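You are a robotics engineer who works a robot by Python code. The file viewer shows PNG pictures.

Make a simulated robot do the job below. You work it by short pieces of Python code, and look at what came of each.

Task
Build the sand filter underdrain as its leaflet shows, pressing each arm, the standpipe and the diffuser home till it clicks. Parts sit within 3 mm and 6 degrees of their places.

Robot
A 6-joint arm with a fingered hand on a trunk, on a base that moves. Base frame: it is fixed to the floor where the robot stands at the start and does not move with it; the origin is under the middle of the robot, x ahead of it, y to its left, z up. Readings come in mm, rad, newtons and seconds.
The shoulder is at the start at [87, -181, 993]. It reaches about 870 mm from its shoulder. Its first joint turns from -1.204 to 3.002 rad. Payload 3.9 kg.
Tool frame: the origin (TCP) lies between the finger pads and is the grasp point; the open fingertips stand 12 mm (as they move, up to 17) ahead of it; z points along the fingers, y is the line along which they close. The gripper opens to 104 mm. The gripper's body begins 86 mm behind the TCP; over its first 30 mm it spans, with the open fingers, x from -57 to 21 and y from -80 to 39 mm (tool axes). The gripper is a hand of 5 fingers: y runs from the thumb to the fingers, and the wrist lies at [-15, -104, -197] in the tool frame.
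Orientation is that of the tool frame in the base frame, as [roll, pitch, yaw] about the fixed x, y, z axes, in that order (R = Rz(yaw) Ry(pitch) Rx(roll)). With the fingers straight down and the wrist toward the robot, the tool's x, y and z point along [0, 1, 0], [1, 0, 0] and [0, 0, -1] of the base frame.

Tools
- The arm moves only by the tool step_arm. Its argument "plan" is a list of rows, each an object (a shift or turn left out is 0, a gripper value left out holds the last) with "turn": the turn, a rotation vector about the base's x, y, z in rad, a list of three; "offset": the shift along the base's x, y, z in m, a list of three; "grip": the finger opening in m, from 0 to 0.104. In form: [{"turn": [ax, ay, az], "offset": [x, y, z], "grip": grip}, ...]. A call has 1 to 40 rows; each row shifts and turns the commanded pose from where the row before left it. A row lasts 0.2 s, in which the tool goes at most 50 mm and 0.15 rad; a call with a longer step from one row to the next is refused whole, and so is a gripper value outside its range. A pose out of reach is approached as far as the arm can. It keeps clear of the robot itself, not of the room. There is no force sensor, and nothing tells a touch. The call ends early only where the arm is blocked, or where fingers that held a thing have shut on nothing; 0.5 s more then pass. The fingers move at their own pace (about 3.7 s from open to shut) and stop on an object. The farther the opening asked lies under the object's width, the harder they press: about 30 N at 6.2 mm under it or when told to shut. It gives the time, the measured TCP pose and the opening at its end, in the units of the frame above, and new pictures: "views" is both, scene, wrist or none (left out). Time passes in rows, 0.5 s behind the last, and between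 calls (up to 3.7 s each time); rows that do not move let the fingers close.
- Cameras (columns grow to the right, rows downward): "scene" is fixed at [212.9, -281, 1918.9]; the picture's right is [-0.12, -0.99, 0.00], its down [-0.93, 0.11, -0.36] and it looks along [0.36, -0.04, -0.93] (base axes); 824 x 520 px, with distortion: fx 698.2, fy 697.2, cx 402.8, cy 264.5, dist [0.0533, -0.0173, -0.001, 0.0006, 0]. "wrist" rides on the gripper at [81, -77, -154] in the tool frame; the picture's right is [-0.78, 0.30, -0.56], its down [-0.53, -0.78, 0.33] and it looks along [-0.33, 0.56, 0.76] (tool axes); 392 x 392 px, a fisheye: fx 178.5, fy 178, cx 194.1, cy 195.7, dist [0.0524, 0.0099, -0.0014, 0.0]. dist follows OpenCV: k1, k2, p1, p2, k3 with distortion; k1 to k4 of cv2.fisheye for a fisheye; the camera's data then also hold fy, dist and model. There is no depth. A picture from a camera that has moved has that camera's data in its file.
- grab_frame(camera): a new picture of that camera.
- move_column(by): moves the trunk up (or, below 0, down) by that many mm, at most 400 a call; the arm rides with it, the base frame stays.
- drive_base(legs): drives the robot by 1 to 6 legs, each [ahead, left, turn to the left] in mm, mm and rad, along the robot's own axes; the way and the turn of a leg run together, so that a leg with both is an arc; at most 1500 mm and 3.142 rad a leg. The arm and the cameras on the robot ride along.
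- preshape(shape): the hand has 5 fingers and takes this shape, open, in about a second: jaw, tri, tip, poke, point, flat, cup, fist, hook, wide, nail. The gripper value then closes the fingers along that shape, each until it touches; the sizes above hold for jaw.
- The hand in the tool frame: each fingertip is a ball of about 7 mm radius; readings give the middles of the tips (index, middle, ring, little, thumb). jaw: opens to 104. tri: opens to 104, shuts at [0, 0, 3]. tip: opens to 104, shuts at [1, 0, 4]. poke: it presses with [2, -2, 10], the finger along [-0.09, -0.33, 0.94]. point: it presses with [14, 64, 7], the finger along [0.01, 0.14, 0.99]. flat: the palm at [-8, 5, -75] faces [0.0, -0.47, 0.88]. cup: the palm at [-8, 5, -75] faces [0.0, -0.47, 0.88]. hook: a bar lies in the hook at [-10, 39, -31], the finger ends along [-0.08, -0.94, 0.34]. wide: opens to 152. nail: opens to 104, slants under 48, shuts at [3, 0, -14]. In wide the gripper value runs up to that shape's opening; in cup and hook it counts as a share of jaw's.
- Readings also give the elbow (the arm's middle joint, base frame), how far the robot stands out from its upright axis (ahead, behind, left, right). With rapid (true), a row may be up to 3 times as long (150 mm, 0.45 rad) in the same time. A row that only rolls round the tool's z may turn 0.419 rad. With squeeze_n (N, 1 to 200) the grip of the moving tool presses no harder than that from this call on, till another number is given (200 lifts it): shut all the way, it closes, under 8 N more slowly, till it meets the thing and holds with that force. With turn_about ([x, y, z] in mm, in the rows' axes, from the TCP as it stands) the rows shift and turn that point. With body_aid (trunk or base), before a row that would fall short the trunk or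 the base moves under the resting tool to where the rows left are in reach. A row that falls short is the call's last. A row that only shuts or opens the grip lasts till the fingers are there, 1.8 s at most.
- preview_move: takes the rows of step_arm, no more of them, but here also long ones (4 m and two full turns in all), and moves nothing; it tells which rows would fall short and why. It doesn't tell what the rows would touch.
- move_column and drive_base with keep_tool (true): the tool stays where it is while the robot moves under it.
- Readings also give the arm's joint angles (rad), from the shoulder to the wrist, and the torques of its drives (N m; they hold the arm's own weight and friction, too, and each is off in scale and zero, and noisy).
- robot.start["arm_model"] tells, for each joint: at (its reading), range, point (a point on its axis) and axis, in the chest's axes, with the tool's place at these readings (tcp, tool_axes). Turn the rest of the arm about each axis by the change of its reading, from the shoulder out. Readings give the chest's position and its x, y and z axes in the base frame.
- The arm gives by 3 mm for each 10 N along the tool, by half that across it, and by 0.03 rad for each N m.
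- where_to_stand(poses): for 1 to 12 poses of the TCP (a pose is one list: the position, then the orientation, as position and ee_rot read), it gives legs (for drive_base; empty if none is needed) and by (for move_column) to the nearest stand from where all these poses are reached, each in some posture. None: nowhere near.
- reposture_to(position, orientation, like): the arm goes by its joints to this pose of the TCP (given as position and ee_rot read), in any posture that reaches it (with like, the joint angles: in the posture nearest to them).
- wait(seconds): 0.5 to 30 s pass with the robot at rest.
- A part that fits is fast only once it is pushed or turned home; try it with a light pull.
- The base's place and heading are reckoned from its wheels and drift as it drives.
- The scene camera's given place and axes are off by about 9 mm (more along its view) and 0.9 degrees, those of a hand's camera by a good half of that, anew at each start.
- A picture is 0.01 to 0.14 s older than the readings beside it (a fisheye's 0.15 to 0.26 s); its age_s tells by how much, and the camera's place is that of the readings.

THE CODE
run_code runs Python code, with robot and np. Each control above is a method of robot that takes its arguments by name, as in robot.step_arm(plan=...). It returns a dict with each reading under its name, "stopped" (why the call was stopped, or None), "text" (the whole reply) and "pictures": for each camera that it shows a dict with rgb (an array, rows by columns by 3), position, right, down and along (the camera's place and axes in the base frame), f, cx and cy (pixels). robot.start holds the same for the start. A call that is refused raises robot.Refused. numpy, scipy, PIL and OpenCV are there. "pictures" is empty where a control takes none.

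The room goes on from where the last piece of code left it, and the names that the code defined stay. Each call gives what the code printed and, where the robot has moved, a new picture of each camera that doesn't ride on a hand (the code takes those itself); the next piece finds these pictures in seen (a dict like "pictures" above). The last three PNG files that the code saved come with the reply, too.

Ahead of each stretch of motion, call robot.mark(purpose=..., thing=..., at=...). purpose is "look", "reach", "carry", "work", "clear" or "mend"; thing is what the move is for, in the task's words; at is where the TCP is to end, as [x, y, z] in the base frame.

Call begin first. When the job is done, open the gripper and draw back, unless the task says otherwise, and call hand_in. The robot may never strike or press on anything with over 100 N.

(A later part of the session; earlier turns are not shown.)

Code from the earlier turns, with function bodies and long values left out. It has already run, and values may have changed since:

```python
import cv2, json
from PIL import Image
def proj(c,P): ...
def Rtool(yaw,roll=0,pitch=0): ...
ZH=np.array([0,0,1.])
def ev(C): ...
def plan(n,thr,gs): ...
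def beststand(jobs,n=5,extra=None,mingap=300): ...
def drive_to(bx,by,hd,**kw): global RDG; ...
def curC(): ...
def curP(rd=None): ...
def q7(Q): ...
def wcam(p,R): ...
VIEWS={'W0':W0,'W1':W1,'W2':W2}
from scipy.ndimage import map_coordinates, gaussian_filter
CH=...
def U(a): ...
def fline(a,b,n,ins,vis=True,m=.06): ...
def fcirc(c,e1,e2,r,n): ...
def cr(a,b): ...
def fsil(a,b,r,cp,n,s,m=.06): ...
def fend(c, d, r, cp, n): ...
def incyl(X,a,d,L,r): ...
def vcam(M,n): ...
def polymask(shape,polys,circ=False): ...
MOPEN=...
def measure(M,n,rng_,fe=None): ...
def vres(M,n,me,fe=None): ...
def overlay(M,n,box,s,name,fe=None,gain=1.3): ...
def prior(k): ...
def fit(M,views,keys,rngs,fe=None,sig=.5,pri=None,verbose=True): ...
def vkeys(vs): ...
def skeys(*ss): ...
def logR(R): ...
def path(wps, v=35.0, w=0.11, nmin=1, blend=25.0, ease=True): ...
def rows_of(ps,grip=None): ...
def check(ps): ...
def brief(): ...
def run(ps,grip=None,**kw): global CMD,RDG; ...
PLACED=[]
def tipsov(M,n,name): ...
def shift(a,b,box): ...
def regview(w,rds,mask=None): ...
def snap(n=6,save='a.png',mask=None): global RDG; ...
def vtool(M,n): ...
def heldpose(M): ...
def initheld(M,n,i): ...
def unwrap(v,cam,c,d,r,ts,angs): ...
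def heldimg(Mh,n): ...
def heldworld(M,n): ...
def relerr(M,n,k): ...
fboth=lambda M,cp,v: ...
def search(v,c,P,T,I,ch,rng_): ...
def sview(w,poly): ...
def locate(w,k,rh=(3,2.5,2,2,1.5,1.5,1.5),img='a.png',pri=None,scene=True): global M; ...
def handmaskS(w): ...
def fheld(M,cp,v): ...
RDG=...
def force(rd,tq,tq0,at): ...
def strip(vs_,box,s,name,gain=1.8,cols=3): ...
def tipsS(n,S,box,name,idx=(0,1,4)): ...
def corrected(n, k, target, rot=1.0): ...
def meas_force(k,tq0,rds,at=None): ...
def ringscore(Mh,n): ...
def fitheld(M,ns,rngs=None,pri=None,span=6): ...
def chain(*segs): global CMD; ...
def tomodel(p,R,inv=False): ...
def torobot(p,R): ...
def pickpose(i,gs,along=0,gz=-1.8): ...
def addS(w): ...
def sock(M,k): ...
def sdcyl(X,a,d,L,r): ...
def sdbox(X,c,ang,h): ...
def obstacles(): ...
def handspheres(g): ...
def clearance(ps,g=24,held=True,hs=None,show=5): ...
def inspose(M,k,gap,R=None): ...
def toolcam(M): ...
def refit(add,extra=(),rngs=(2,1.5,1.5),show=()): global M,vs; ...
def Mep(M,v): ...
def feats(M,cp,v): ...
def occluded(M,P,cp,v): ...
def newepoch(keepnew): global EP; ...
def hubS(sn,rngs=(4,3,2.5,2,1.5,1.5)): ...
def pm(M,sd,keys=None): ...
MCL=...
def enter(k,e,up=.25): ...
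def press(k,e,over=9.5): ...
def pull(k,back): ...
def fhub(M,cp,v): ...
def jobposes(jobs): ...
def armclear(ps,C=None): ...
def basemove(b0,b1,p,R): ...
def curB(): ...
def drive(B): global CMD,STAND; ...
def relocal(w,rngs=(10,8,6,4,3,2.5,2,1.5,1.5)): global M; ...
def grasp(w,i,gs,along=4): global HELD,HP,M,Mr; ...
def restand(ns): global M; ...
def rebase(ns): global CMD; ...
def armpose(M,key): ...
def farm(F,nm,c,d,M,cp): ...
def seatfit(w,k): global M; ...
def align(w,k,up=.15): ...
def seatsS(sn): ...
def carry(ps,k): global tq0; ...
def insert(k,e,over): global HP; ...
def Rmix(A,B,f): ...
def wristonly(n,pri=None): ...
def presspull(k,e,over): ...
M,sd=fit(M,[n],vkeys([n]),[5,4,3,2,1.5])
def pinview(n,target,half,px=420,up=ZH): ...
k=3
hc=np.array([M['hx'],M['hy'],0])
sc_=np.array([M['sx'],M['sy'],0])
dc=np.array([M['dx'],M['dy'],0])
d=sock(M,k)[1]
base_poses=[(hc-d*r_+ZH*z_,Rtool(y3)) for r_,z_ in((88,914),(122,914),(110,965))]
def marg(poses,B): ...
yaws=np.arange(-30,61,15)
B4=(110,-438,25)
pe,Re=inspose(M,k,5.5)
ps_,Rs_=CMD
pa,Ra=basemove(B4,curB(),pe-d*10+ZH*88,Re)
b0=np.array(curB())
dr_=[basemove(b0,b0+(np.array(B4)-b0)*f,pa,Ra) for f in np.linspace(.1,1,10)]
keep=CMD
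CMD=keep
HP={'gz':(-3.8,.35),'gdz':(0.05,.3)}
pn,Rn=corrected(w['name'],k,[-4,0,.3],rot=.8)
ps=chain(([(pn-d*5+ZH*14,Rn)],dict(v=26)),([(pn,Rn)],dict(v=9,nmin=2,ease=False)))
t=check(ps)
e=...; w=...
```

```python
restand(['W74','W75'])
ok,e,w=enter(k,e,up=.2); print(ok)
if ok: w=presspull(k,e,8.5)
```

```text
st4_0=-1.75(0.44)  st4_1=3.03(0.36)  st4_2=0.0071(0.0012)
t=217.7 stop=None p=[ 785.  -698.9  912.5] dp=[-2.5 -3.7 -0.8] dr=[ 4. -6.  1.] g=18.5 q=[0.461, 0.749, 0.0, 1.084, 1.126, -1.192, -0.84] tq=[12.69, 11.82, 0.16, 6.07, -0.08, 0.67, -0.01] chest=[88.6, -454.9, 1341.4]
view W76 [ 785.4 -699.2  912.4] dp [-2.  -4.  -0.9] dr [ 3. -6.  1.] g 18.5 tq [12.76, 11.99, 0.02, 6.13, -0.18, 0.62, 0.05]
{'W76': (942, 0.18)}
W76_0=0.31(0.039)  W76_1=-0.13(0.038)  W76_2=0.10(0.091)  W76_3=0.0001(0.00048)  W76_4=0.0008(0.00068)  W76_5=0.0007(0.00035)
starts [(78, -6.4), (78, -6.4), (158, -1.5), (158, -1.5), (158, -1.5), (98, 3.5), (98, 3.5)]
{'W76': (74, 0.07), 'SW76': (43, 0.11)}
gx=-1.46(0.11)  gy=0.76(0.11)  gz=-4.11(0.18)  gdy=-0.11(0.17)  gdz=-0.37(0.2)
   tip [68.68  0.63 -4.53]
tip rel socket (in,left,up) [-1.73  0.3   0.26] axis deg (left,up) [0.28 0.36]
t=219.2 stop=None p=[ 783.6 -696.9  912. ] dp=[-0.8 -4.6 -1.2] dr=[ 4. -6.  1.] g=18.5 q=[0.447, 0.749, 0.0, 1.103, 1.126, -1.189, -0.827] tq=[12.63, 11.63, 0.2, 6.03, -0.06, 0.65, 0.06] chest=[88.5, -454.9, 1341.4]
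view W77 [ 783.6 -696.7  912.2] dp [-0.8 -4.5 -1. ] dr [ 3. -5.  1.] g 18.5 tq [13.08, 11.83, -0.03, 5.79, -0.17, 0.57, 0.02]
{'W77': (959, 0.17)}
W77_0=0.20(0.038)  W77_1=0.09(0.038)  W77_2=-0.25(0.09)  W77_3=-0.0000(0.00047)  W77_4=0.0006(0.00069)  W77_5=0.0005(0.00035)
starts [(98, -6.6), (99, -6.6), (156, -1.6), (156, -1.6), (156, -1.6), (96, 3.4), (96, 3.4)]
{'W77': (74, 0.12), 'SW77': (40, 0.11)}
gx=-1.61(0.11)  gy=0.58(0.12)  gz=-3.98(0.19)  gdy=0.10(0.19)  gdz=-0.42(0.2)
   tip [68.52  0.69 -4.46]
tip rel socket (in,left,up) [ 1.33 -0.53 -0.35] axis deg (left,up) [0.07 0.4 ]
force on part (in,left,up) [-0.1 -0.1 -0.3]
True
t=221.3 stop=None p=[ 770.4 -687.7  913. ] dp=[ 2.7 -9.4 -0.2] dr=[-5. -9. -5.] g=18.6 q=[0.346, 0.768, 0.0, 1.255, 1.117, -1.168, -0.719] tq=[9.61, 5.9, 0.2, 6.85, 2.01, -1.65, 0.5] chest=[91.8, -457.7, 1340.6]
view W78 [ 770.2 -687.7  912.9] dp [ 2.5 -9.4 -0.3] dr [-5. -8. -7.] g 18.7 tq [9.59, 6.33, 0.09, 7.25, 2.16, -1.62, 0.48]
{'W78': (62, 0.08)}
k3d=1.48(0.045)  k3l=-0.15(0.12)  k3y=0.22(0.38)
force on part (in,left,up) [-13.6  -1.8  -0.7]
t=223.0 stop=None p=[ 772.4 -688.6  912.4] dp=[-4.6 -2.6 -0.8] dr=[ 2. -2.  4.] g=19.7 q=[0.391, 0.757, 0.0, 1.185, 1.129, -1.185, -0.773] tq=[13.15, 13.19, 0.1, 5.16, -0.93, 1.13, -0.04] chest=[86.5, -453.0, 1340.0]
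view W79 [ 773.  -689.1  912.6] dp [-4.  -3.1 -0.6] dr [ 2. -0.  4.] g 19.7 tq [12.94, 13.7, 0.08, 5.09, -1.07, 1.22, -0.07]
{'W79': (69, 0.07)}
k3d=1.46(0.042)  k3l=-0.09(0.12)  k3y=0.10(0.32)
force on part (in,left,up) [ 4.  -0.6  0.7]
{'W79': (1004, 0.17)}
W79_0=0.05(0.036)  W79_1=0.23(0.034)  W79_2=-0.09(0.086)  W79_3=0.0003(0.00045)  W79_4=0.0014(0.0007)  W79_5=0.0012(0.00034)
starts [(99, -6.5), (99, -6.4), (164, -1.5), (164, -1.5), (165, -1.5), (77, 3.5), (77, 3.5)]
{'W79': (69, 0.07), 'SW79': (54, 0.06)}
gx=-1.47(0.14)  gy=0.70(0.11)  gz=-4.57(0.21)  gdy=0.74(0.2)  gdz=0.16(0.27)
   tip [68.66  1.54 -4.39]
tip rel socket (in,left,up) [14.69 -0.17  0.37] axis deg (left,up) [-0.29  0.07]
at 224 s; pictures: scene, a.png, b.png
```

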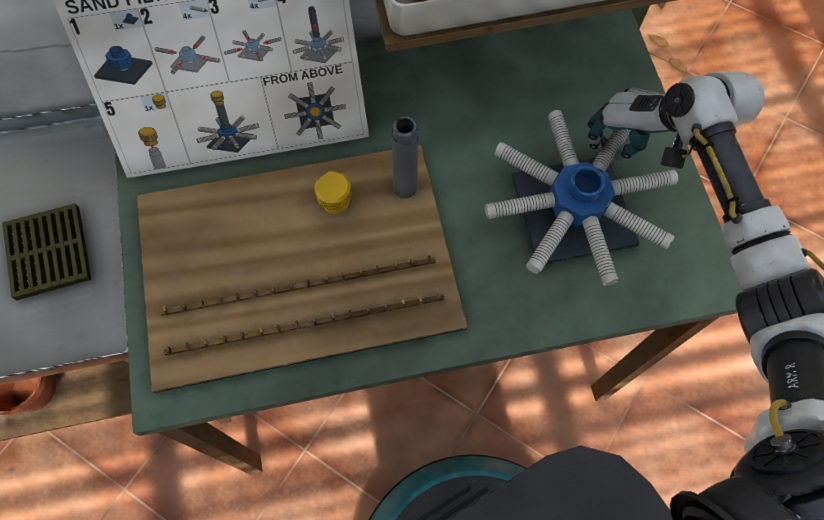

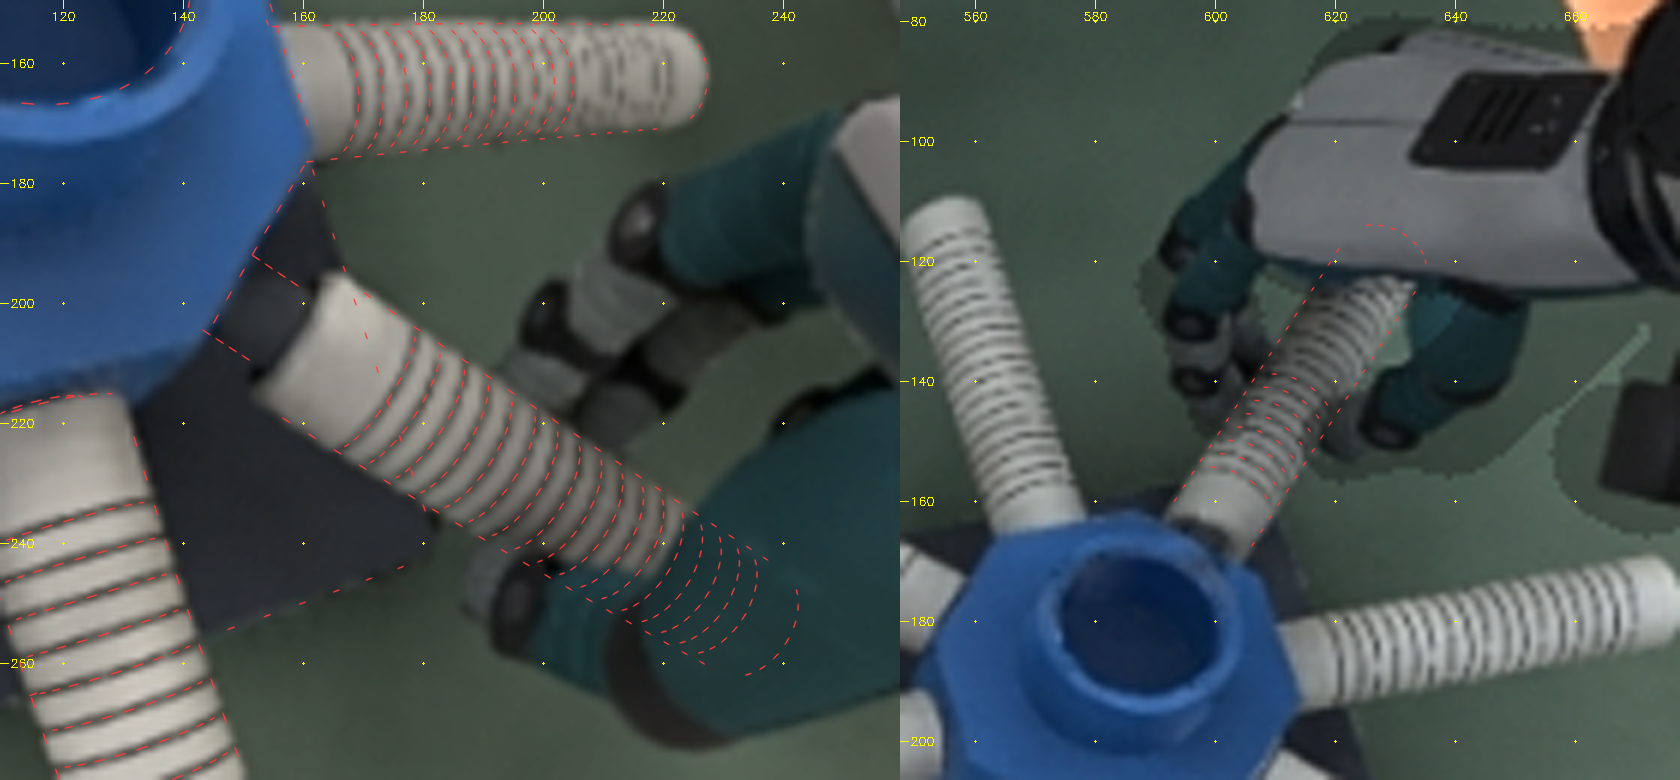

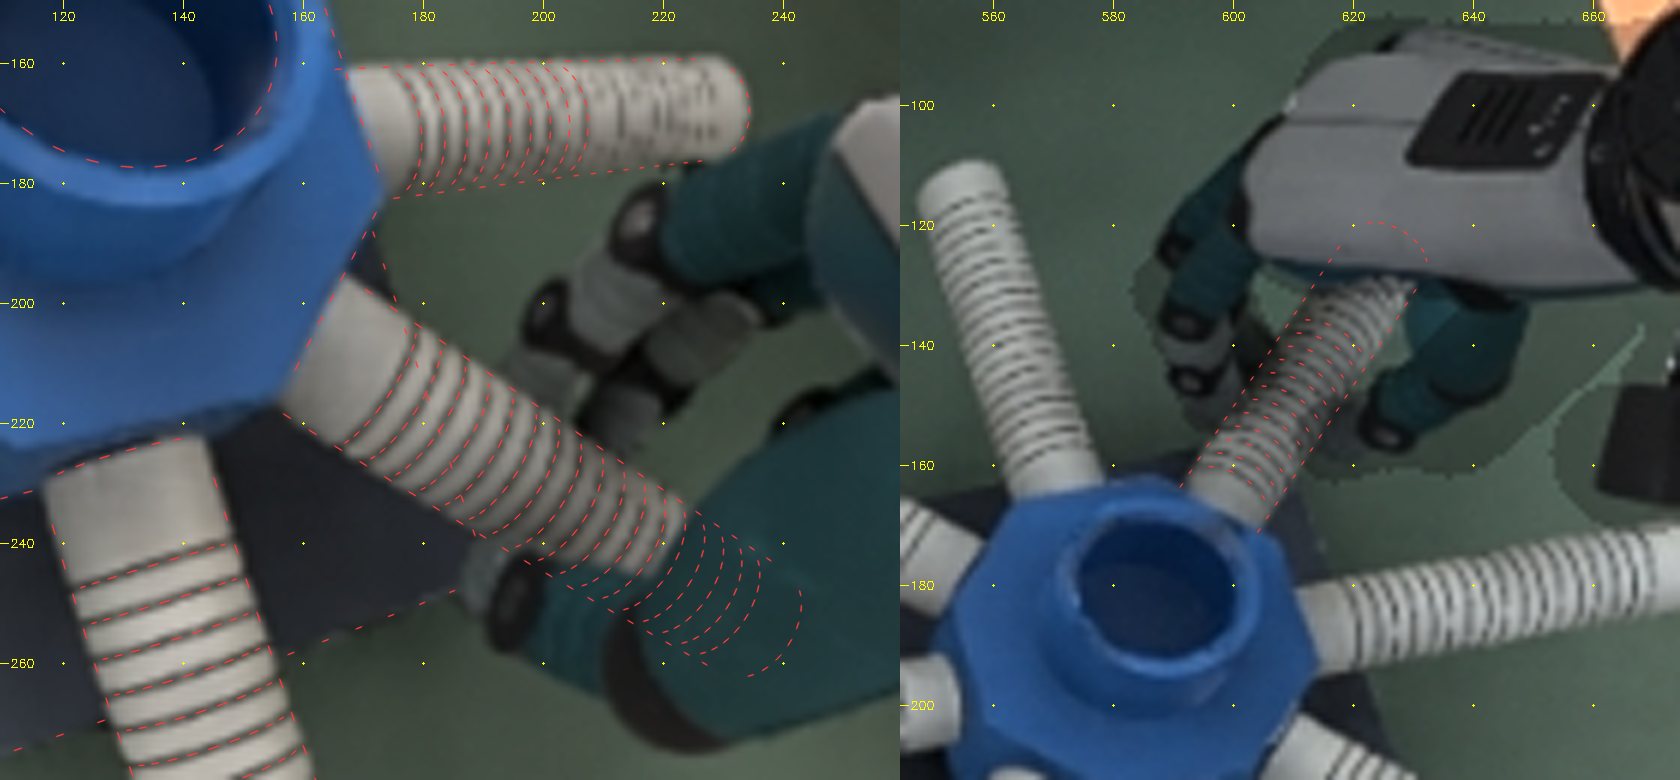

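```python
PLACED.append(3)
print(CH)
```

```text
{'blue': (-1, 0, 1), 'R': (1, 0, 0), 'BG': (0, -1, 0.6), 'B': (0, 0, 1), 'dark': (0, -0.5, -1), 'BR': (-0.7, 0, 1), 'Y': (0.7, 0.7, -1), 'k': (-0.5, -0.5, -0.5), 'G': (0, 1, 0), 'L': (0.5, 0.5, 0.5)}
at 224 s; pictures: none, as the robot has not moved
```

```python
_search1=search
def iscol(c,kind):
    r,g,b=c[...,0],c[...,1],c[...,2]; m=c.mean(-1)+1e-6
    if kind=='gray': return (abs(g-r)/m<.2)&((b-r)/m<.38)&((b-r)/m>-.06)&((b-g)/m>-.05)&(m>35)&(m<135)
    if kind=='yel': return ((g-b)/m>.6)&(r>g*.95)
    if kind=='blue': return (b-r)/m>.6
    return np.ones(m.shape,bool)
def search(v,c,P,T,I,ch,rng_):
    if not ch.startswith('col'): return _search1(v,c,P,T,I,ch,rng_)
    uv=np.atleast_2d(proj(c,P)); t=np.atleast_2d(proj(c,P+.2*T))-uv; t/=np.linalg.norm(t,axis=1)[:,None]+1e-12; nn=np.c_[-t[:,1],t[:,0]]
    nn*=np.sign(((np.atleast_2d(proj(c,P+.2*I))-uv)*nn).sum(1))[:,None]
    if 'colf' not in v: v['colf']=gaussian_filter(v['rgbf'],(.4,.4,0)).astype(np.float32)
    s=np.arange(-rng_-2.5,rng_+2.51,.125); pr=0
    for o in(-.7,0,.7):
        X=(uv[:,None]+nn[:,None]*s[None,:,None]+o*t[:,None]).astype(np.float32); pr=pr+cv2.remap(v['colf'],X[...,0],X[...,1],cv2.INTER_CUBIC)/3
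    N=len(s); g=np.linalg.norm(pr[:,28:N-12]-pr[:,12:N-28],axis=2); ins=pr[:,40:]; outs=pr[:,:N-40]; s=s[20:N-20]
    good=iscol(ins,ch[4:])
    k=(g*(.15+good)).argmax(1); i=np.arange(len(k)); gm=g[i,k]
    w=np.clip(g-.7*gm[:,None],0,None)*(np.abs(s[None]-s[k][:,None])<1.3); d=(w*s).sum(1)/(w.sum(1)+1e-9)
    Hh,Ww=v['mask'].shape; ok=(k>1)&(k<len(s)-2)&(gm>9)&good[i,k]&(v['mask'][np.clip(uv[:,1].round().astype(int),0,Hh-1),np.clip(uv[:,0].round().astype(int),0,Ww-1)]>0)
    return uv+nn*d[:,None],nn,ok
def perp(a):
    e1=cr(a,np.array([0,1.,0])); e1/=np.linalg.norm(e1); return e1,cr(a,e1)
M.update(PL=192.,PS=18.,PR=20.,Pr=18.,Pi=12.5,DL=52.5,DC=20.,DR=29.,Dr=23.,Dt=26.,Dh=3.,nf=936.)
def fpipe(F,b,a,M,cp,top=True):
    for q in(1,-1):
        F[f'P{q}']=('col:gray',fsil(b,b+a*(M['PL']-M['PS']),M['PR'],cp,40,q,m=.02))
        if top: F[f'Pp{q}']=('col:gray',fsil(b+a*(M['PL']-M['PS']),b+a*M['PL'],M['Pr'],cp,4,q,m=.3))
    F['Pb']=('col:gray',fend(b,-a,M['PR'],cp,40))
    if top:
        F['Pt']=('col:any',fend(b+a*M['PL'],a,M['Pr'],cp,32)); F['Pi']=('k',fcirc(b+a*M['PL'],*perp(a),M['Pi'],20))
    return F
def fdif(F,b,a,M,cp):
    for q in(1,-1):
        F[f'Dc{q}']=('col:yel',fsil(b,b+a*M['DC'],M['Dr'],cp,8,q,m=.08)); F[f'Db{q}']=('col:yel',fsil(b+a*M['DC'],b+a*(M['DL']-M['Dh']),M['DR'],cp,10,q,m=.08))
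    F['De']=('col:yel',fend(b,-a,M['Dr'],cp,48)); F['Dt']=('col:yel',fend(b+a*M['DL'],a,M['Dt'],cp,40)); F['Du']=('col:yel',fend(b+a*(M['DL']-M['Dh']),a,M['DR'],cp,40)); F['Dl']=('col:yel',fend(b+a*M['DC'],-a,M['DR'],cp,72))
    # keep only points on the outline: the ray through them must miss the rest of the part
    for k_,(ch,(P,T,I,V)) in list(F.items()):
        if k_[0]!='D': continue
        dd=cp-P; dd/=np.linalg.norm(dd,axis=1)[:,None]; X=P[:,None]+dd[:,None]*np.arange(-60,60,1.)[None,:,None]-b; z=X@a; r=np.linalg.norm(X-z[...,None]*a,axis=2)
        rr=np.where(z<M['DC']+.3,M['Dr'],np.minimum(M['DR'],M['Dt']+(M['DL']-z)*(M['DR']-M['Dt'])/M['Dh']))
        F[k_]=(ch,(P,T,I,V&~((z>.3)&(z<M['DL']-.3)&(r<rr-.3)).any(1)))
    return F
def fstand(M,cp,v):
    F={}; fpipe(F,np.array([M['sx'],M['sy'],M['bz']]),ZH,M,cp); fdif(F,np.array([M['dx'],M['dy'],M['bz']]),ZH,M,cp); return F
vsP=['W30','W31','W52','W53','W55','W56','W60','W61','W71','W72','W74','SW74','SW60']
for n in vsP: VIEWS[n]['pipe']=False; VIEWS[n]['dif']=False
Mp,sd=fit(M,vsP,['sx','sy','PL','PR','Pr','Pi','dx','dy','DL','DC','DR','Dr','Dt','Dh'],[3,2.5,2,1.5,1.5,1.5],fe=fstand,sig=.3,pri={'Dh':(3,1)}); pm(Mp,sd)
ims=[]
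for n in ('W53','W72','SW74'):
    u,v_=proj(vcam(Mp,n),[Mp['dx'],Mp['dy'],892]).astype(int); overlay(Mp,n,(max(0,u-40),max(0,v_-40),max(0,u-40)+80,max(0,v_-40)+80),7,'t.bmp',fe=fstand); ims.append(np.array(Image.open('t.bmp')))
Image.fromarray(np.hstack(ims)).save('a.png'); ims=[]
for n in ('W56','W74','SW74'):
    u,v_=proj(vcam(Mp,n),[Mp['sx'],Mp['sy'],975]).astype(int); overlay(Mp,n,(max(0,u-55),max(0,v_-55),max(0,u-55)+110,max(0,v_-55)+110),5,'t.bmp',fe=fstand); ims.append(np.array(Image.open('t.bmp')))
Image.fromarray(np.hstack(ims)).save('b.png')
for n in vsP: VIEWS[n]['pipe']=True; VIEWS[n]['dif']=True
```

```text
{'W30': (114, 0.32), 'W31': (124, 0.35), 'W52': (65, 0.32), 'W53': (64, 0.52), 'W55': (179, 0.34), 'W56': (182, 0.27), 'W60': (141, 0.47), 'W61': (115, 0.47), 'W71': (136, 0.45), 'W72': (102, 0.42), 'W74': (163, 0.34), 'SW74': (174, 0.26), 'SW60': (171, 0.41)}
sx=764.21(0.031)  sy=-345.20(0.026)  PL=190.30(0.074)  PR=19.56(0.021)  Pr=17.31(0.074)  Pi=12.54(0.097)  dx=751.93(0.042)  dy=-225.91(0.031)  DL=54.88(0.17)  DC=23.81(0.18)  DR=28.72(0.033)  Dr=22.39(0.046)  Dt=26.07(0.21)  Dh=2.79(0.2)
at 224 s; pictures: a.png, b.png
```

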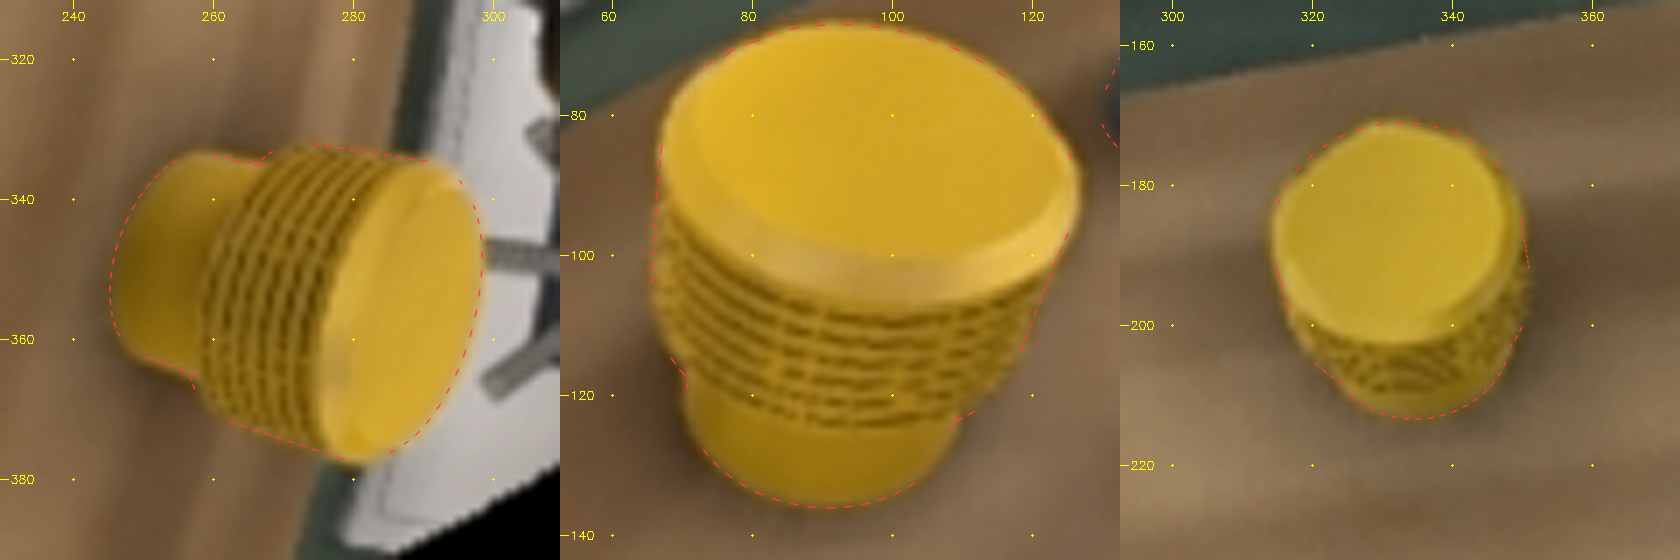

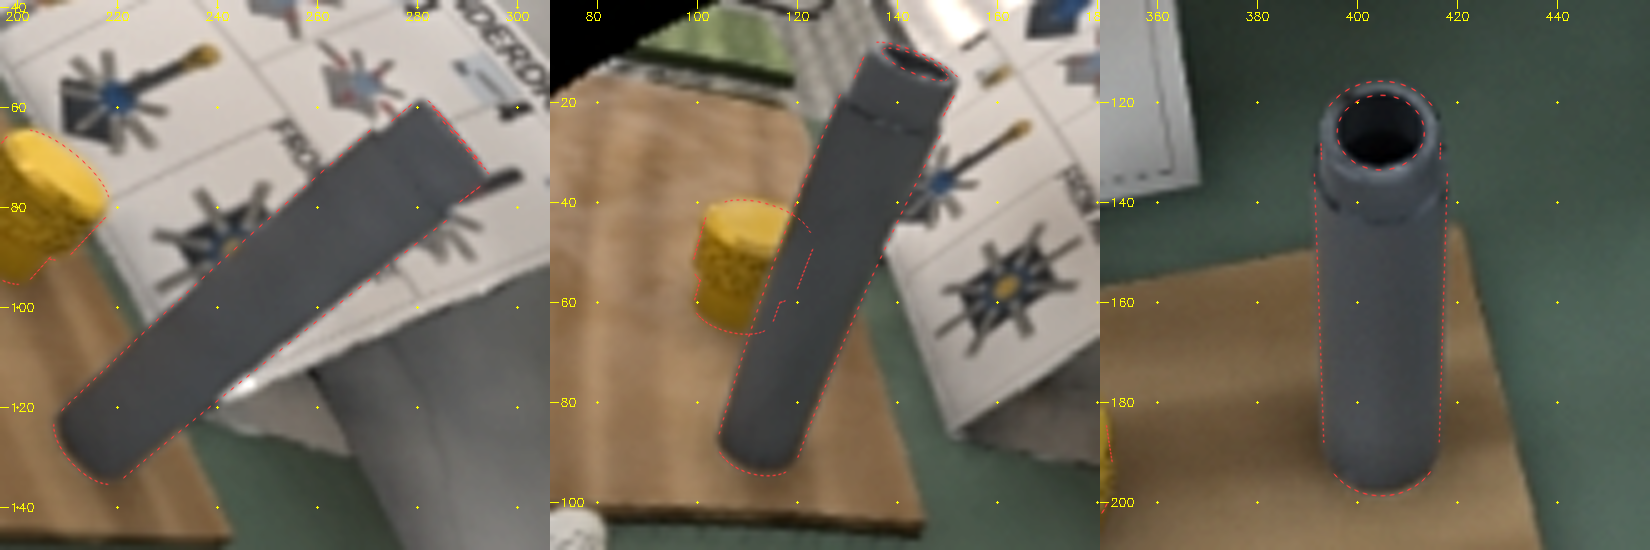

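```python
for k_ in ['sx','sy','PL','PR','Pr','Pi','dx','dy','DL','DC','DR','Dr','Dt','Dh']: M[k_]=Mp[k_]
M['spr']=M['PR']+.2; M['sz']=M['bz']+M['PL']+.5
ex_,ey_=np.array([1.,0,0]),np.array([0,1.,0])
def fneck(M,cp,v):
    h=np.array([M['hx']+M.get('nx',0),M['hy']+M.get('ny',0),0]); F={}
    F['ni']=('dark',fcirc(h+M['zn']*ZH,ex_,ey_,M['ri'],48))
    P,T,I,V=fcirc(h+M['nf']*ZH,ex_,ey_,M['ri'],48); vv=cp-P; vv[:,2]=0; F['nf']=('B',(P,T,I,(I*vv).sum(1)/np.linalg.norm(vv,axis=1)>.6))
    P,T,I,V=fcirc(h+M['zn']*ZH,ex_,ey_,M['rn'],48); vv=cp-P; vv[:,2]=0; F['no']=('B',(P,T,I,(I*vv).sum(1)/np.linalg.norm(vv,axis=1)<-.5))
    return F
_occ1=occluded
def occluded(M,P,cp,v): return np.zeros(len(P),bool) if NOOCC else _occ1(M,P,cp,v)
NOOCC=True
Mn,sd=fit(M,['W63','W67','W69','W74','W75','W79','SW74','SW71'],['nx','ny','zn','ri','rn','nf'],[3,2,1.5,1.5,1.5],fe=fneck,sig=.3); pm(Mn,sd)
ims=[]
for n in ('W69','W74','SW74'):
    u,v_=proj(vcam(Mn,n),hc+950*ZH).astype(int); overlay(Mn,n,(u-40,v_-40,u+40,v_+40),7,'t.bmp',fe=fneck,gain=1.8); ims.append(np.array(Image.open('t.bmp')))
Image.fromarray(np.hstack(ims)).save('a.png')
def fsh(M,cp,v):
    P,T,I,V=fcirc(np.array([M['sx'],M['sy'],M['bz']+M['PL']-M['PS']]),ex_,ey_,18.5,48); vv=cp-P; vv[:,2]=0; return {'sh':('ring',(P,T,I,(I*vv).sum(1)/np.linalg.norm(vv,axis=1)<-.4))}
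Ms=dict(M,PS=19.5); Ms,sd=fit(Ms,['W30','W60','W74','SW74'],['PS'],[2,2,2,1.5],fe=fsh,sig=.3); pm(Ms,sd)
NOOCC=False
rebase(['W74','W75','W76','W77'])
```

```text
{'W63': (56, 0.18), 'W67': (60, 0.15), 'W69': (59, 0.28), 'W74': (59, 0.36), 'W75': (71, 0.29), 'W79': (70, 0.27), 'SW74': (63, 0.2), 'SW71': (63, 0.15)}
nx=0.00(0.032)  ny=-0.09(0.022)  zn=959.71(0.047)  ri=20.3608(0.019)  rn=25.04(0.034)  nf=936.84(0.1)
{'W30': (8, 0.41), 'W60': (10, 0.08), 'W74': (9, 0.27), 'SW74': (5, 0.14)}
PS=19.58(0.067)
rebase [-1.401 -4.459 -0.886] [ 0.003 -0.004  0.   ]
at 224 s; pictures: a.png
```

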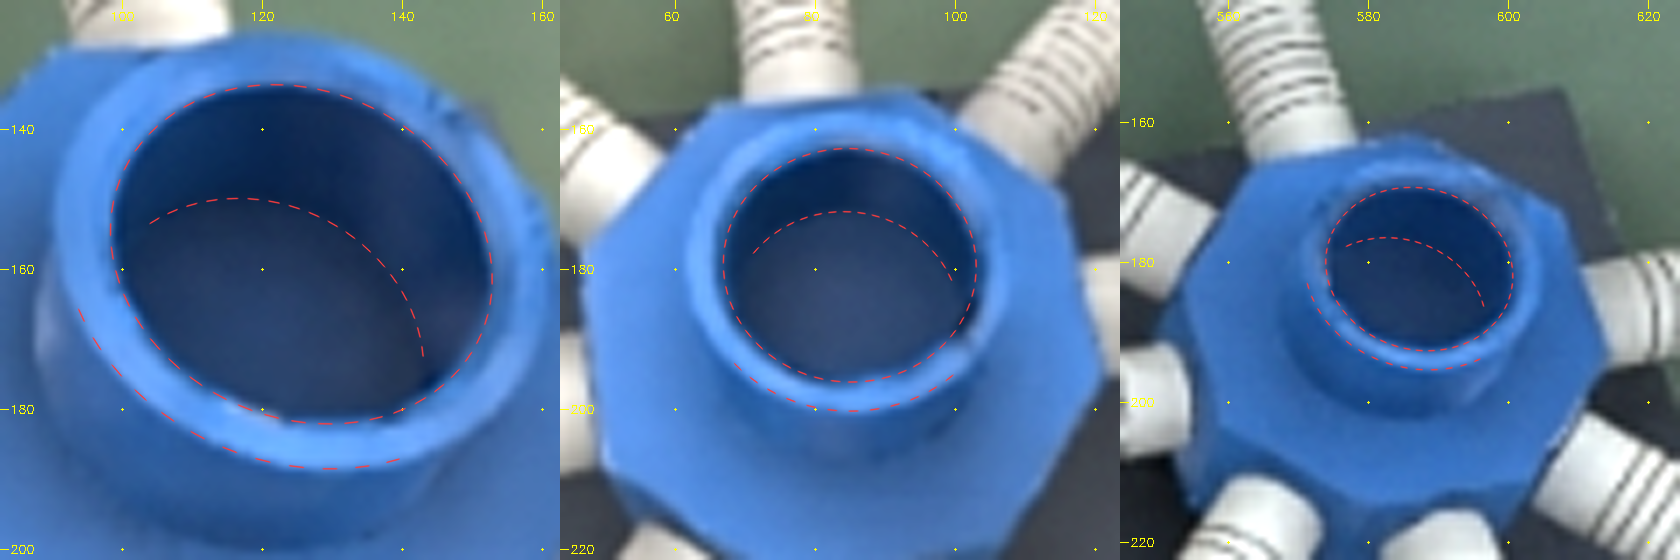

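```python
M['PS']=19.8; M['nf']=936.5; M['rn']=25.5
d=sock(M,3)[1]; rel=(CMD[0]+d*2.8,CMD[1])
pg,Rg=torobot(np.array([M['sx'],M['sy'],1026.]),Rtool(15)); pg=pg-Rg[:,1]*.5+Rg[:,0]*.5; print(pg)
keep=CMD; CMD=list(rel)
ps=chain(([(rel[0]+ZH*33,rel[1])],dict(v=15,nmin=3)),([(rel[0]+np.array([-4,24,80.]),Rmix(rel[1],Rg,.04)),(np.array([745,-470,1080.]),Rmix(rel[1],Rg,.7)),(pg+np.array([-6,-25,62.]),Rmix(rel[1],Rg,.97)),(pg+ZH*52,Rg)],dict()))
gl=[None]*5+[57]+[None]*(len(ps)-6)
print(len(ps)); clearance(ps+[(pg+ZH*25,Rg),(pg,Rg)],g=57,held=False); armclear(ps); t=check(ps+[(pg,Rg)])
CMD=keep
```

```text
[ 766.074 -348.696 1026.   ]
17
  hand-pipe:  [99 99 99 99 99 99 99 99 99 99 99 88 62 36 18 13 12  6  6]
  hand-s2:  [11 16 24 28 32 43 61 76 96 99 99 99 99 99 99 99 99 99 99]
  hand-s3:  [14 14 16 20 24 34 52 67 85 99 99 99 99 99 99 99 99 99 99]
  hand-s4:  [14 17 20 24 26 34 51 67 80 98 99 99 99 99 99 99 99 99 99]
  hand-shelf:  [99 99 97 93 83 66 57 53 51 51 53 46 40 32 23 16 15 20 32]
  hand-table:  [31 38 49 59 67 86 99 99 99 99 99 99 99 99 99 99 99 99 99]
margins [0.64 0.62 0.61 0.6  0.59 0.58 0.61 0.65 0.58 0.5  0.43 0.36 0.33 0.35 0.38 0.3  0.28 0.28]
every row is in reach
fingertips at the last pose, as now bent (base frame): [[781.0, -338.0, 1023.0], [786.0, -355.0, 1022.0], [770.0, -376.0, 1092.0], [772.0, -388.0, 1096.0], [752.0, -354.0, 1024.0]]
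at 224 s; pictures: scene
```

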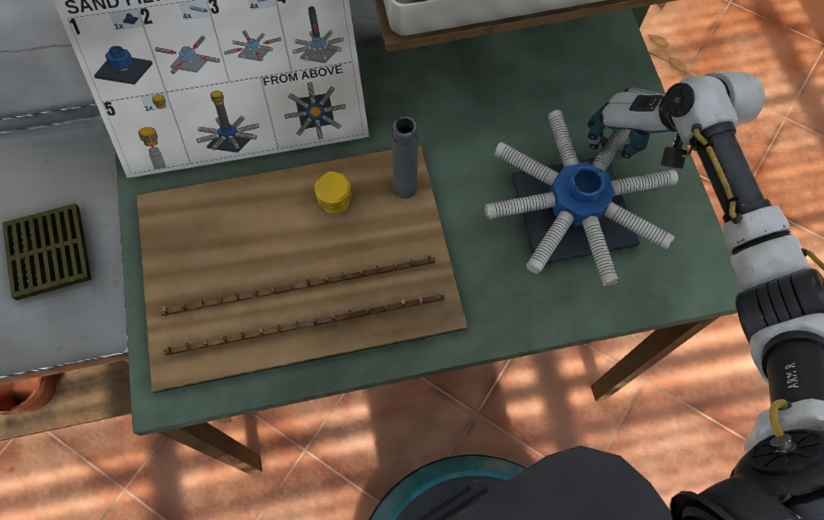

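```python
keep=CMD; CMD=list(rel)
ps=chain(([(rel[0]+ZH*33,rel[1])],dict(v=15,nmin=3)),([(rel[0]+np.array([-4,24,80.]),Rmix(rel[1],Rg,.04)),(np.array([745,-470,1072.]),Rmix(rel[1],Rg,.7)),(pg+np.array([-7,-25,54.]),Rmix(rel[1],Rg,.97)),(pg+ZH*49,Rg)],dict()))
clearance(ps,g=57,held=False); CMD=keep
gl=[None]*5+[57]+[None]*(len(ps)-6)
robot.mark(purpose='clear',thing='arm',at=(rel[0]+ZH*33).round().tolist())
run([rel]*2,grip=[None,39])
robot.mark(purpose='reach',thing='standpipe',at=pg.round().tolist())
run(ps,grip=gl)
w=snap(mask=MOPEN,save=None); n=w['name']; M,sd=fit(M,[n],vkeys([n]),[5,4,3,2,1.5]); pm(M,sd); sn=addS(w); hubS(sn); Mh=seatsS(sn)
pv,Rv=torobot(*vtool(M,n)); print(pv-w['cmd'][0],logR(Rv@Rg.T),RDG['fingertips'])
overlay(M,n,(0,0,392,392),3,'b.png')
```

```text
hand-pipe:  [99 99 99 99 99 99 99 99 99 99 99 87 60 33 12  7  8]
  hand-s2:  [11 16 24 28 32 43 61 74 94 99 99 99 99 99 99 99 99]
  hand-s3:  [14 14 16 20 24 34 51 65 82 99 99 99 99 99 99 99 99]
  hand-s4:  [14 17 20 24 26 34 50 65 78 94 99 99 99 99 99 99 99]
  hand-shelf:  [99 99 97 93 84 66 57 54 52 52 53 50 43 35 27 19 16]
  hand-table:  [31 38 49 59 67 85 99 99 99 99 99 99 99 99 99 99 99]
  hand-neck:  [58 62 62 62 59 50 41 40 46 60 81 99 99 99 99 99 99]
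t=225.1 stop=None p=[ 772.  -688.2  912.4] dp=[-1.4  0.5  0. ] dr=[-3.  4. -4.] g=40.5 q=[0.38, 0.759, 0.0, 1.203, 1.124, -1.18, -0.756] tq=[12.06, 11.51, 0.19, 5.77, -0.19, 0.6, -0.01] chest=[88.5, -455.0, 1341.6]
t=229.0 stop=None p=[ 766.6 -350.5 1074.3] dp=[ 0.5 -1.8 -0.7] dr=[-2.  1. -3.] g=55.5 q=[0.759, -0.131, 0.0, 1.398, -0.241, -1.524, 0.173] tq=[18.63, -1.04, 0.06, 6.79, -0.64, 0.79, 0.0] chest=[87.8, -452.1, 1340.8]
view W80 [ 766.7 -350.7 1074.3] dp [ 0.6 -2.  -0.7] dr [-2.  2. -2.] g 55.5 tq [17.75, -1.17, -0.08, 6.69, -0.67, 0.78, 0.01]
{'W80': (535, 0.25)}
W80_0=0.15(0.19)  W80_1=-0.78(0.14)  W80_2=0.04(0.18)  W80_3=-0.0001(0.00055)  W80_4=-0.0004(0.0009)  W80_5=0.0009(0.00043)
{'SW80': (1000, 0.13)}
hub by scene [0.02, -0.04, -0.02]
{'SW80': (1002, 0.13)}
hx=697.34(0.034)  hy=-621.55(0.032)  ha=5.4633(0.015)  k0d=1.61(0.06)  k2d=1.41(0.061)  k-2d=1.84(0.059)  k4d=1.42(0.069)  k-3d=1.70(0.058)  k-1d=1.70(0.063)  k1d=1.58(0.054)  k3d=1.25(0.081)
[ 0.797 -2.772 -0.631] [-0.002  0.002 -0.001] [[8.8, 36.4, 3.5], [-7.9, 35.8, 3.3], [-25.2, -7.2, -55.6], [-35.1, -7.9, -61.9], [0.2, -35.6, 1.9]]
at 230 s; pictures: scene, b.png
```

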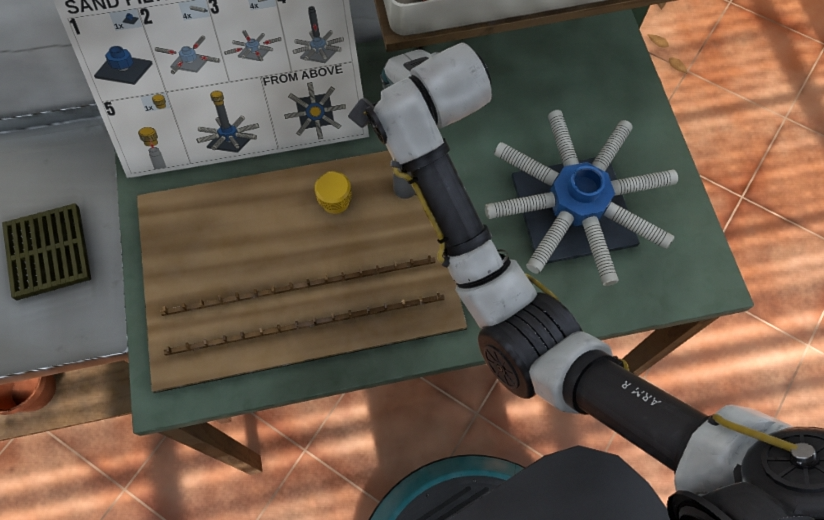

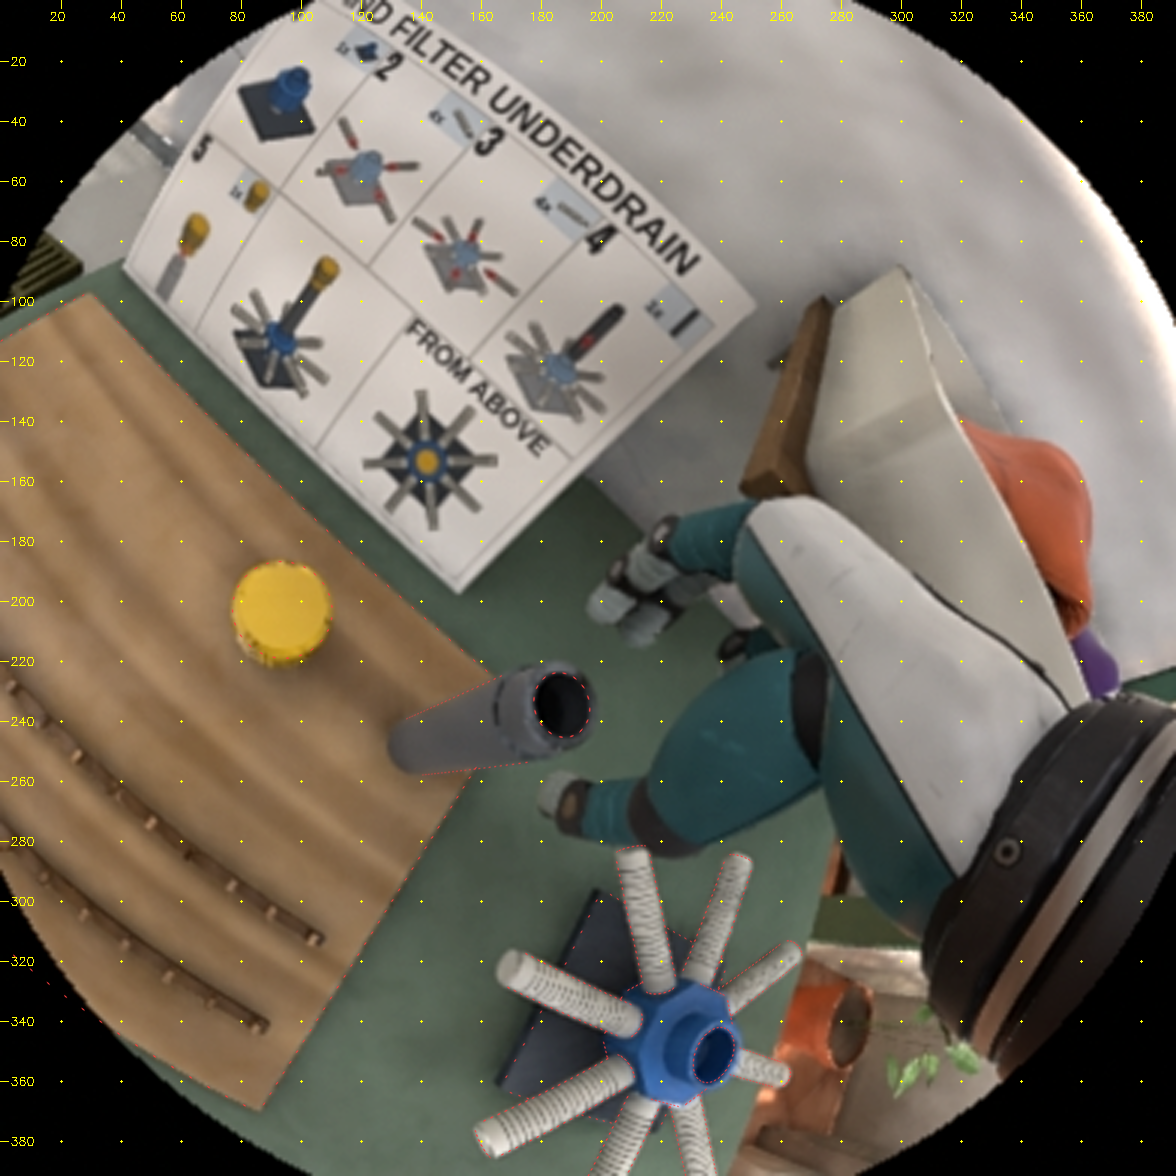

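```python
MPI=np.ones((392,392),np.uint8)
cv2.fillPoly(MPI,[np.array([(193,196),(215,170),(248,162),(275,162),(340,215),(392,225),(392,392),(330,392),(303,335),(275,285),(268,268),(232,289),(205,284),(180,278),(177,258),(188,254),(210,255),(220,232),(236,216),(212,219),(193,208)],np.int32)],0)
yy,xx=np.mgrid[:392,:392]; MPI[np.hypot(xx-194,yy-196)>208]=0
w['mask']=MPI
def fall(M,cp,v):
    F={k_:f for k_,f in feats(M,cp,v).items() if not k_.startswith('sp') and k_!='df'}; F.update(fstand(M,cp,v)); return F
w['pipe']=w['dif']=False
M,sd=fit(M,[n],vkeys([n]),[3,2,1.5,1.5],fe=fall,pri={f'{n}_{i}':(0,.7 if i<3 else .002) for i in range(6)}); pm(M,sd)
Mp,sd=fit(M,[n],['sx','sy','PR','Pr','PL'],[2,1.5,1.5],fe=fstand,sig=.3); pm(Mp,sd)
pv,Rv=torobot(*vtool(M,n)); er=pv-w['cmd'][0]; print(er)
overlay(Mp,n,(110,190,230,290),8,'a.png',fe=fstand)
pc=pg-.75*er
run([(pc+ZH*49*f,Rg) for f in (.85,.6,.3,.1,0)])
w=snap(mask=MPI,save=None); n=w['name']; w['pipe']=w['dif']=False
M,sd=fit(M,[n],vkeys([n]),[4,3,2,1.5,1.5],fe=fall,pri={f'{n}_{i}':(0,.7 if i<3 else .002) for i in range(6)}); pm(M,sd)
pv,Rv=torobot(*vtool(M,n)); er=pv-pg; print('error at grasp',er,er@Rg)
overlay(M,n,(110,170,250,290),8,'b.png',fe=fstand)
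```

```text
{'W80': (591, 0.28)}
W80_0=0.10(0.18)  W80_1=-0.87(0.13)  W80_2=-0.01(0.18)  W80_3=-0.0001(0.00053)  W80_4=-0.0007(0.00091)  W80_5=0.0009(0.0004)
{'W80': (115, 0.28)}
sx=764.25(0.69)  sy=-345.43(0.44)  PR=19.32(0.17)  Pr=16.65(0.19)  PL=190.50(1.2)
[ 0.75  -2.862 -0.678]
t=230.8 stop=None p=[ 766.5 -347.5 1027.6] dp=[ 1.  -0.9  1.1] dr=[-2.  1. -3.] g=55.5 q=[0.698, -0.131, 0.0, 1.342, -0.246, -1.408, 0.194] tq=[17.5, -1.28, 0.34, 6.99, -0.67, 0.9, -0.03] chest=[87.6, -452.1, 1340.8]
view W81 [ 766.5 -347.6 1027.5] dp [ 1. -1.  1.] dr [-2.  1. -2.] g 55.5 tq [17.97, -1.7, -0.1, 7.15, -0.76, 0.77, 0.02]
{'W81': (560, 0.24)}
W81_0=0.70(0.15)  W81_1=-0.43(0.11)  W81_2=-0.05(0.17)  W81_3=0.0002(0.00056)  W81_4=-0.0003(0.00093)  W81_5=0.0015(0.0004)
error at grasp [1.157 0.704 1.431] [ 0.39   1.297 -1.431]
at 231 s; pictures: scene, a.png, b.png
```

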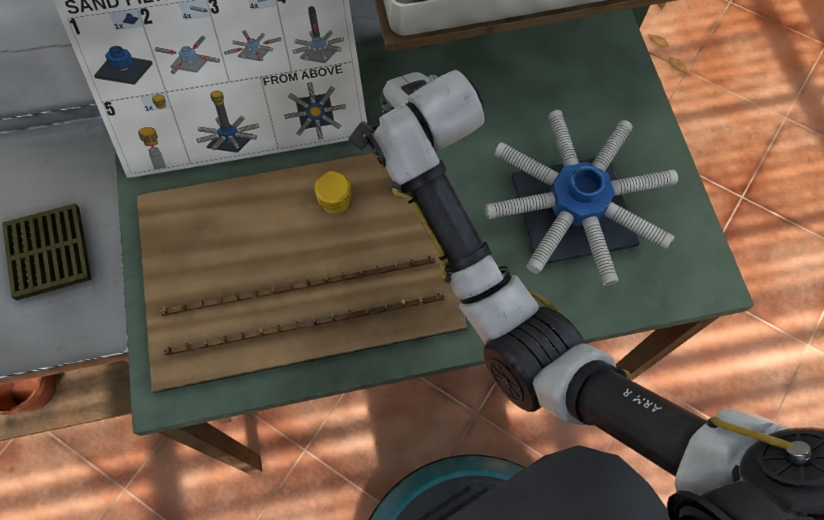

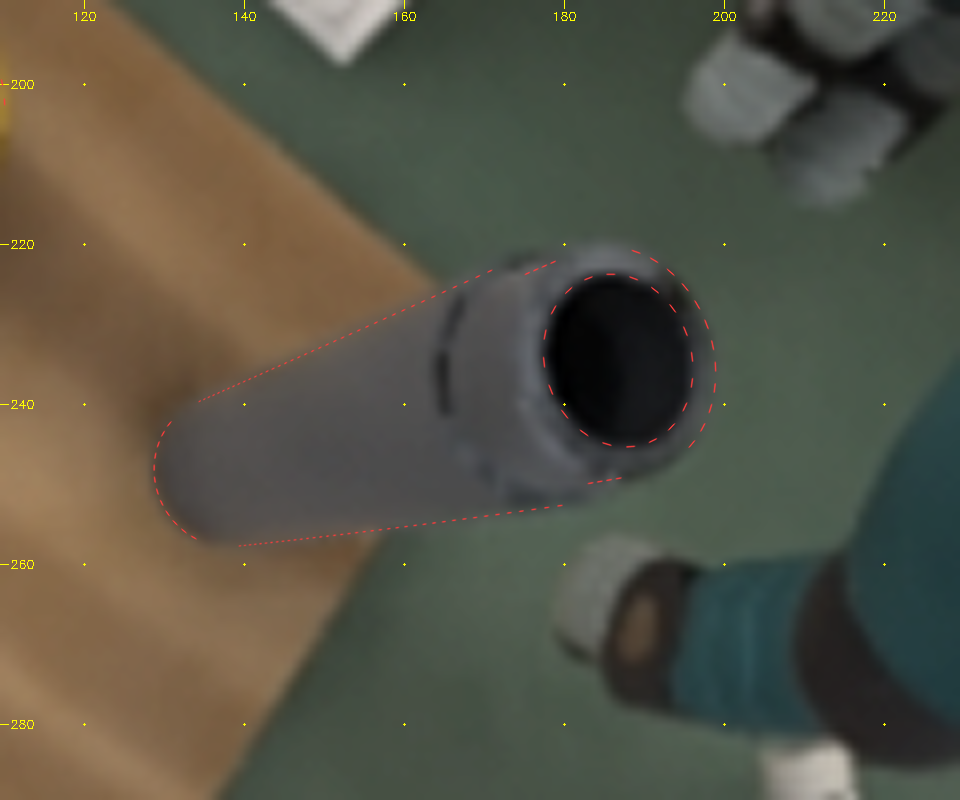

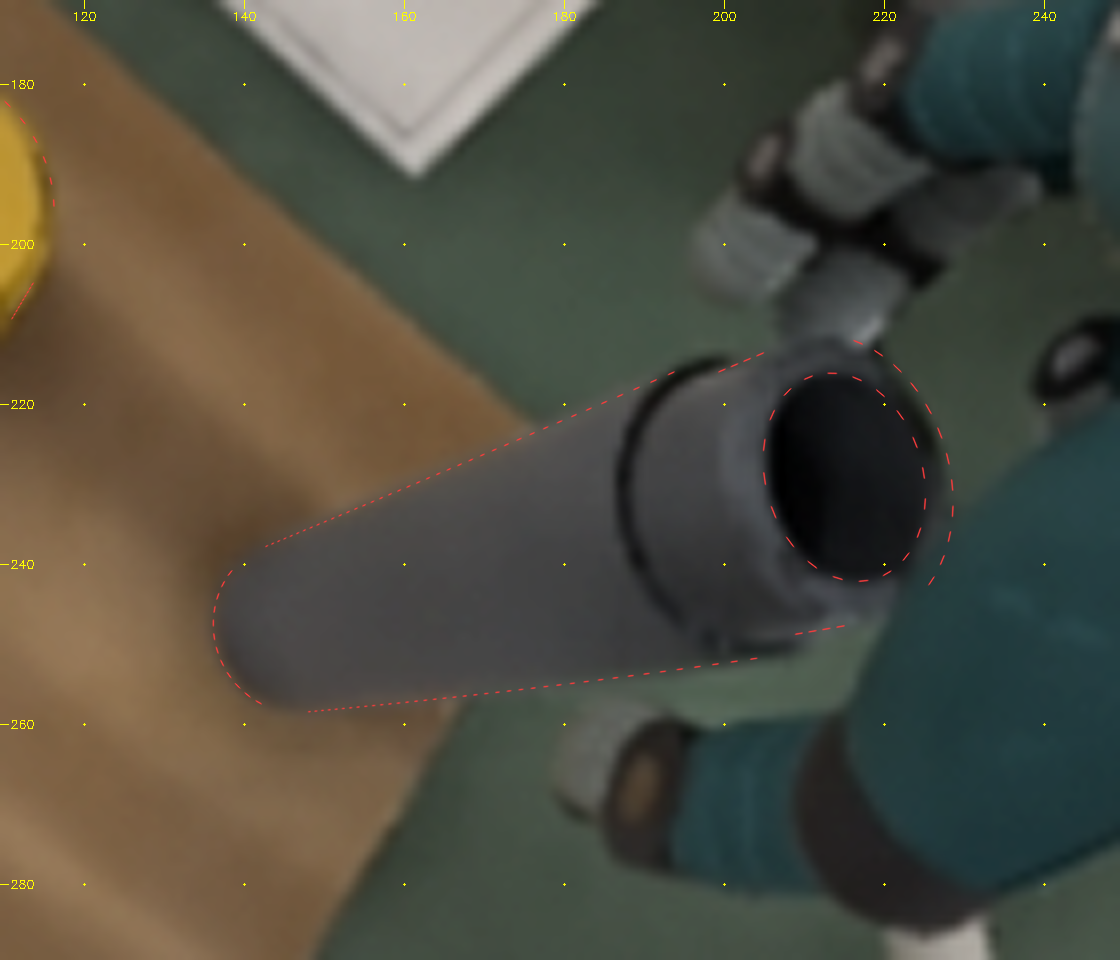

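```python
pq=pc-np.r_[er[:2]*.8,0]
run([(pq,Rg)]*2,grip=[49,0],squeeze_n=28)
PIPE=False
MPC=np.ones((392,392),np.uint8)
cv2.fillPoly(MPC,[np.array([(190,203),(196,188),(215,170),(248,162),(275,162),(340,215),(392,225),(392,392),(330,392),(303,335),(275,285),(268,268),(232,286),(205,279),(182,272),(180,254),(190,249),(214,249),(226,226),(236,216),(222,213),(200,212),(190,211)],np.int32)],0)
MPC[np.hypot(xx-194,yy-196)>208]=0
def held2(M):   # bottom centre and axis (upward) of the held part, tool frame
    b=np.array([M['qbx'],M['qby'],M['qbz']]); a=np.array([M['qx'],M['qy'],0.])-b; return b,a/np.linalg.norm(a)
def held2w(M,n):
    p,R=vtool(M,VIEWS[n].get('wv',n)); b,a=held2(M); return p+R@b,R@a
def fheldP(M,cp,v):
    F=fpipe({},*held2w(M,v['name']),M,cp); F.pop('Pt'); return F
QK=['qx','qy','qbx','qby','qbz']
w=snap(mask=MPC,save=None); n=w['name']; print(RDG['fingertips'])
w['pipe']=True
def fnop(M,cp,v): return {k_:f for k_,f in feats(M,cp,v).items() if not k_.startswith('sp') and k_!='df'}
M,sd=fit(M,[n],vkeys([n]),[4,3,2,1.5,1.5],fe=fnop,pri={f'{n}_{i}':(0,.7 if i<3 else .002) for i in range(6)}); pm(M,sd); w['pipe']=False
p_,R_=vtool(M,n); b_=R_.T@(np.array([M['sx'],M['sy'],M['bz']])-p_); t_=R_.T@(np.array([M['sx'],M['sy'],p_[2]])-p_)
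M.update(qx=t_[0],qy=t_[1],qbx=b_[0],qby=b_[1],qbz=b_[2]); print('as it stood',t_,b_); QZ=b_[2]
M,sd=fit(M,[n],QK,[3,2,1.5,1.5],fe=fheldP,sig=.3,pri={'qbz':(QZ,.4)}); pm(M,sd)
overlay(M,n,(110,170,250,290),8,'b.png',fe=fheldP)
```

```text
t=233.2 stop=None p=[ 766.2 -346.9 1027.8] dp=[1.6 0.2 1.3] dr=[-3.  3. -3.] g=32.7 q=[0.695, -0.134, 0.0, 1.346, -0.25, -1.408, 0.194] tq=[18.44, -1.51, 0.13, 6.71, -0.82, 0.8, 0.03] chest=[87.6, -452.2, 1340.9]
view W82 [ 766.1 -346.7 1027.5] dp [1.5 0.4 1. ] dr [-3.  3. -2.] g 31.4 tq [17.91, -1.47, 0.1, 7.03, -0.79, 0.98, -0.04]
[[9.6, 21.6, 4.2], [-8.7, 23.8, 3.6], [-24.4, -6.0, -64.5], [-36.3, -5.9, -68.8], [0.6, -24.0, 3.8]]
{'W82': (418, 0.2)}
W82_0=-0.42(0.24)  W82_1=-0.67(0.24)  W82_2=-0.71(0.22)  W82_3=0.0007(0.00072)  W82_4=-0.0003(0.0012)  W82_5=0.0014(0.00054)
as it stood [-1.888  0.586  0.   ] [ -1.681   1.13  161.126]
{'W82': (72, 0.35)}
qx=-1.90(0.21)  qy=0.97(0.23)  qbx=-1.64(0.2)  qby=1.30(0.25)  qbz=161.01(0.37)
at 234 s; pictures: scene, b.png
```

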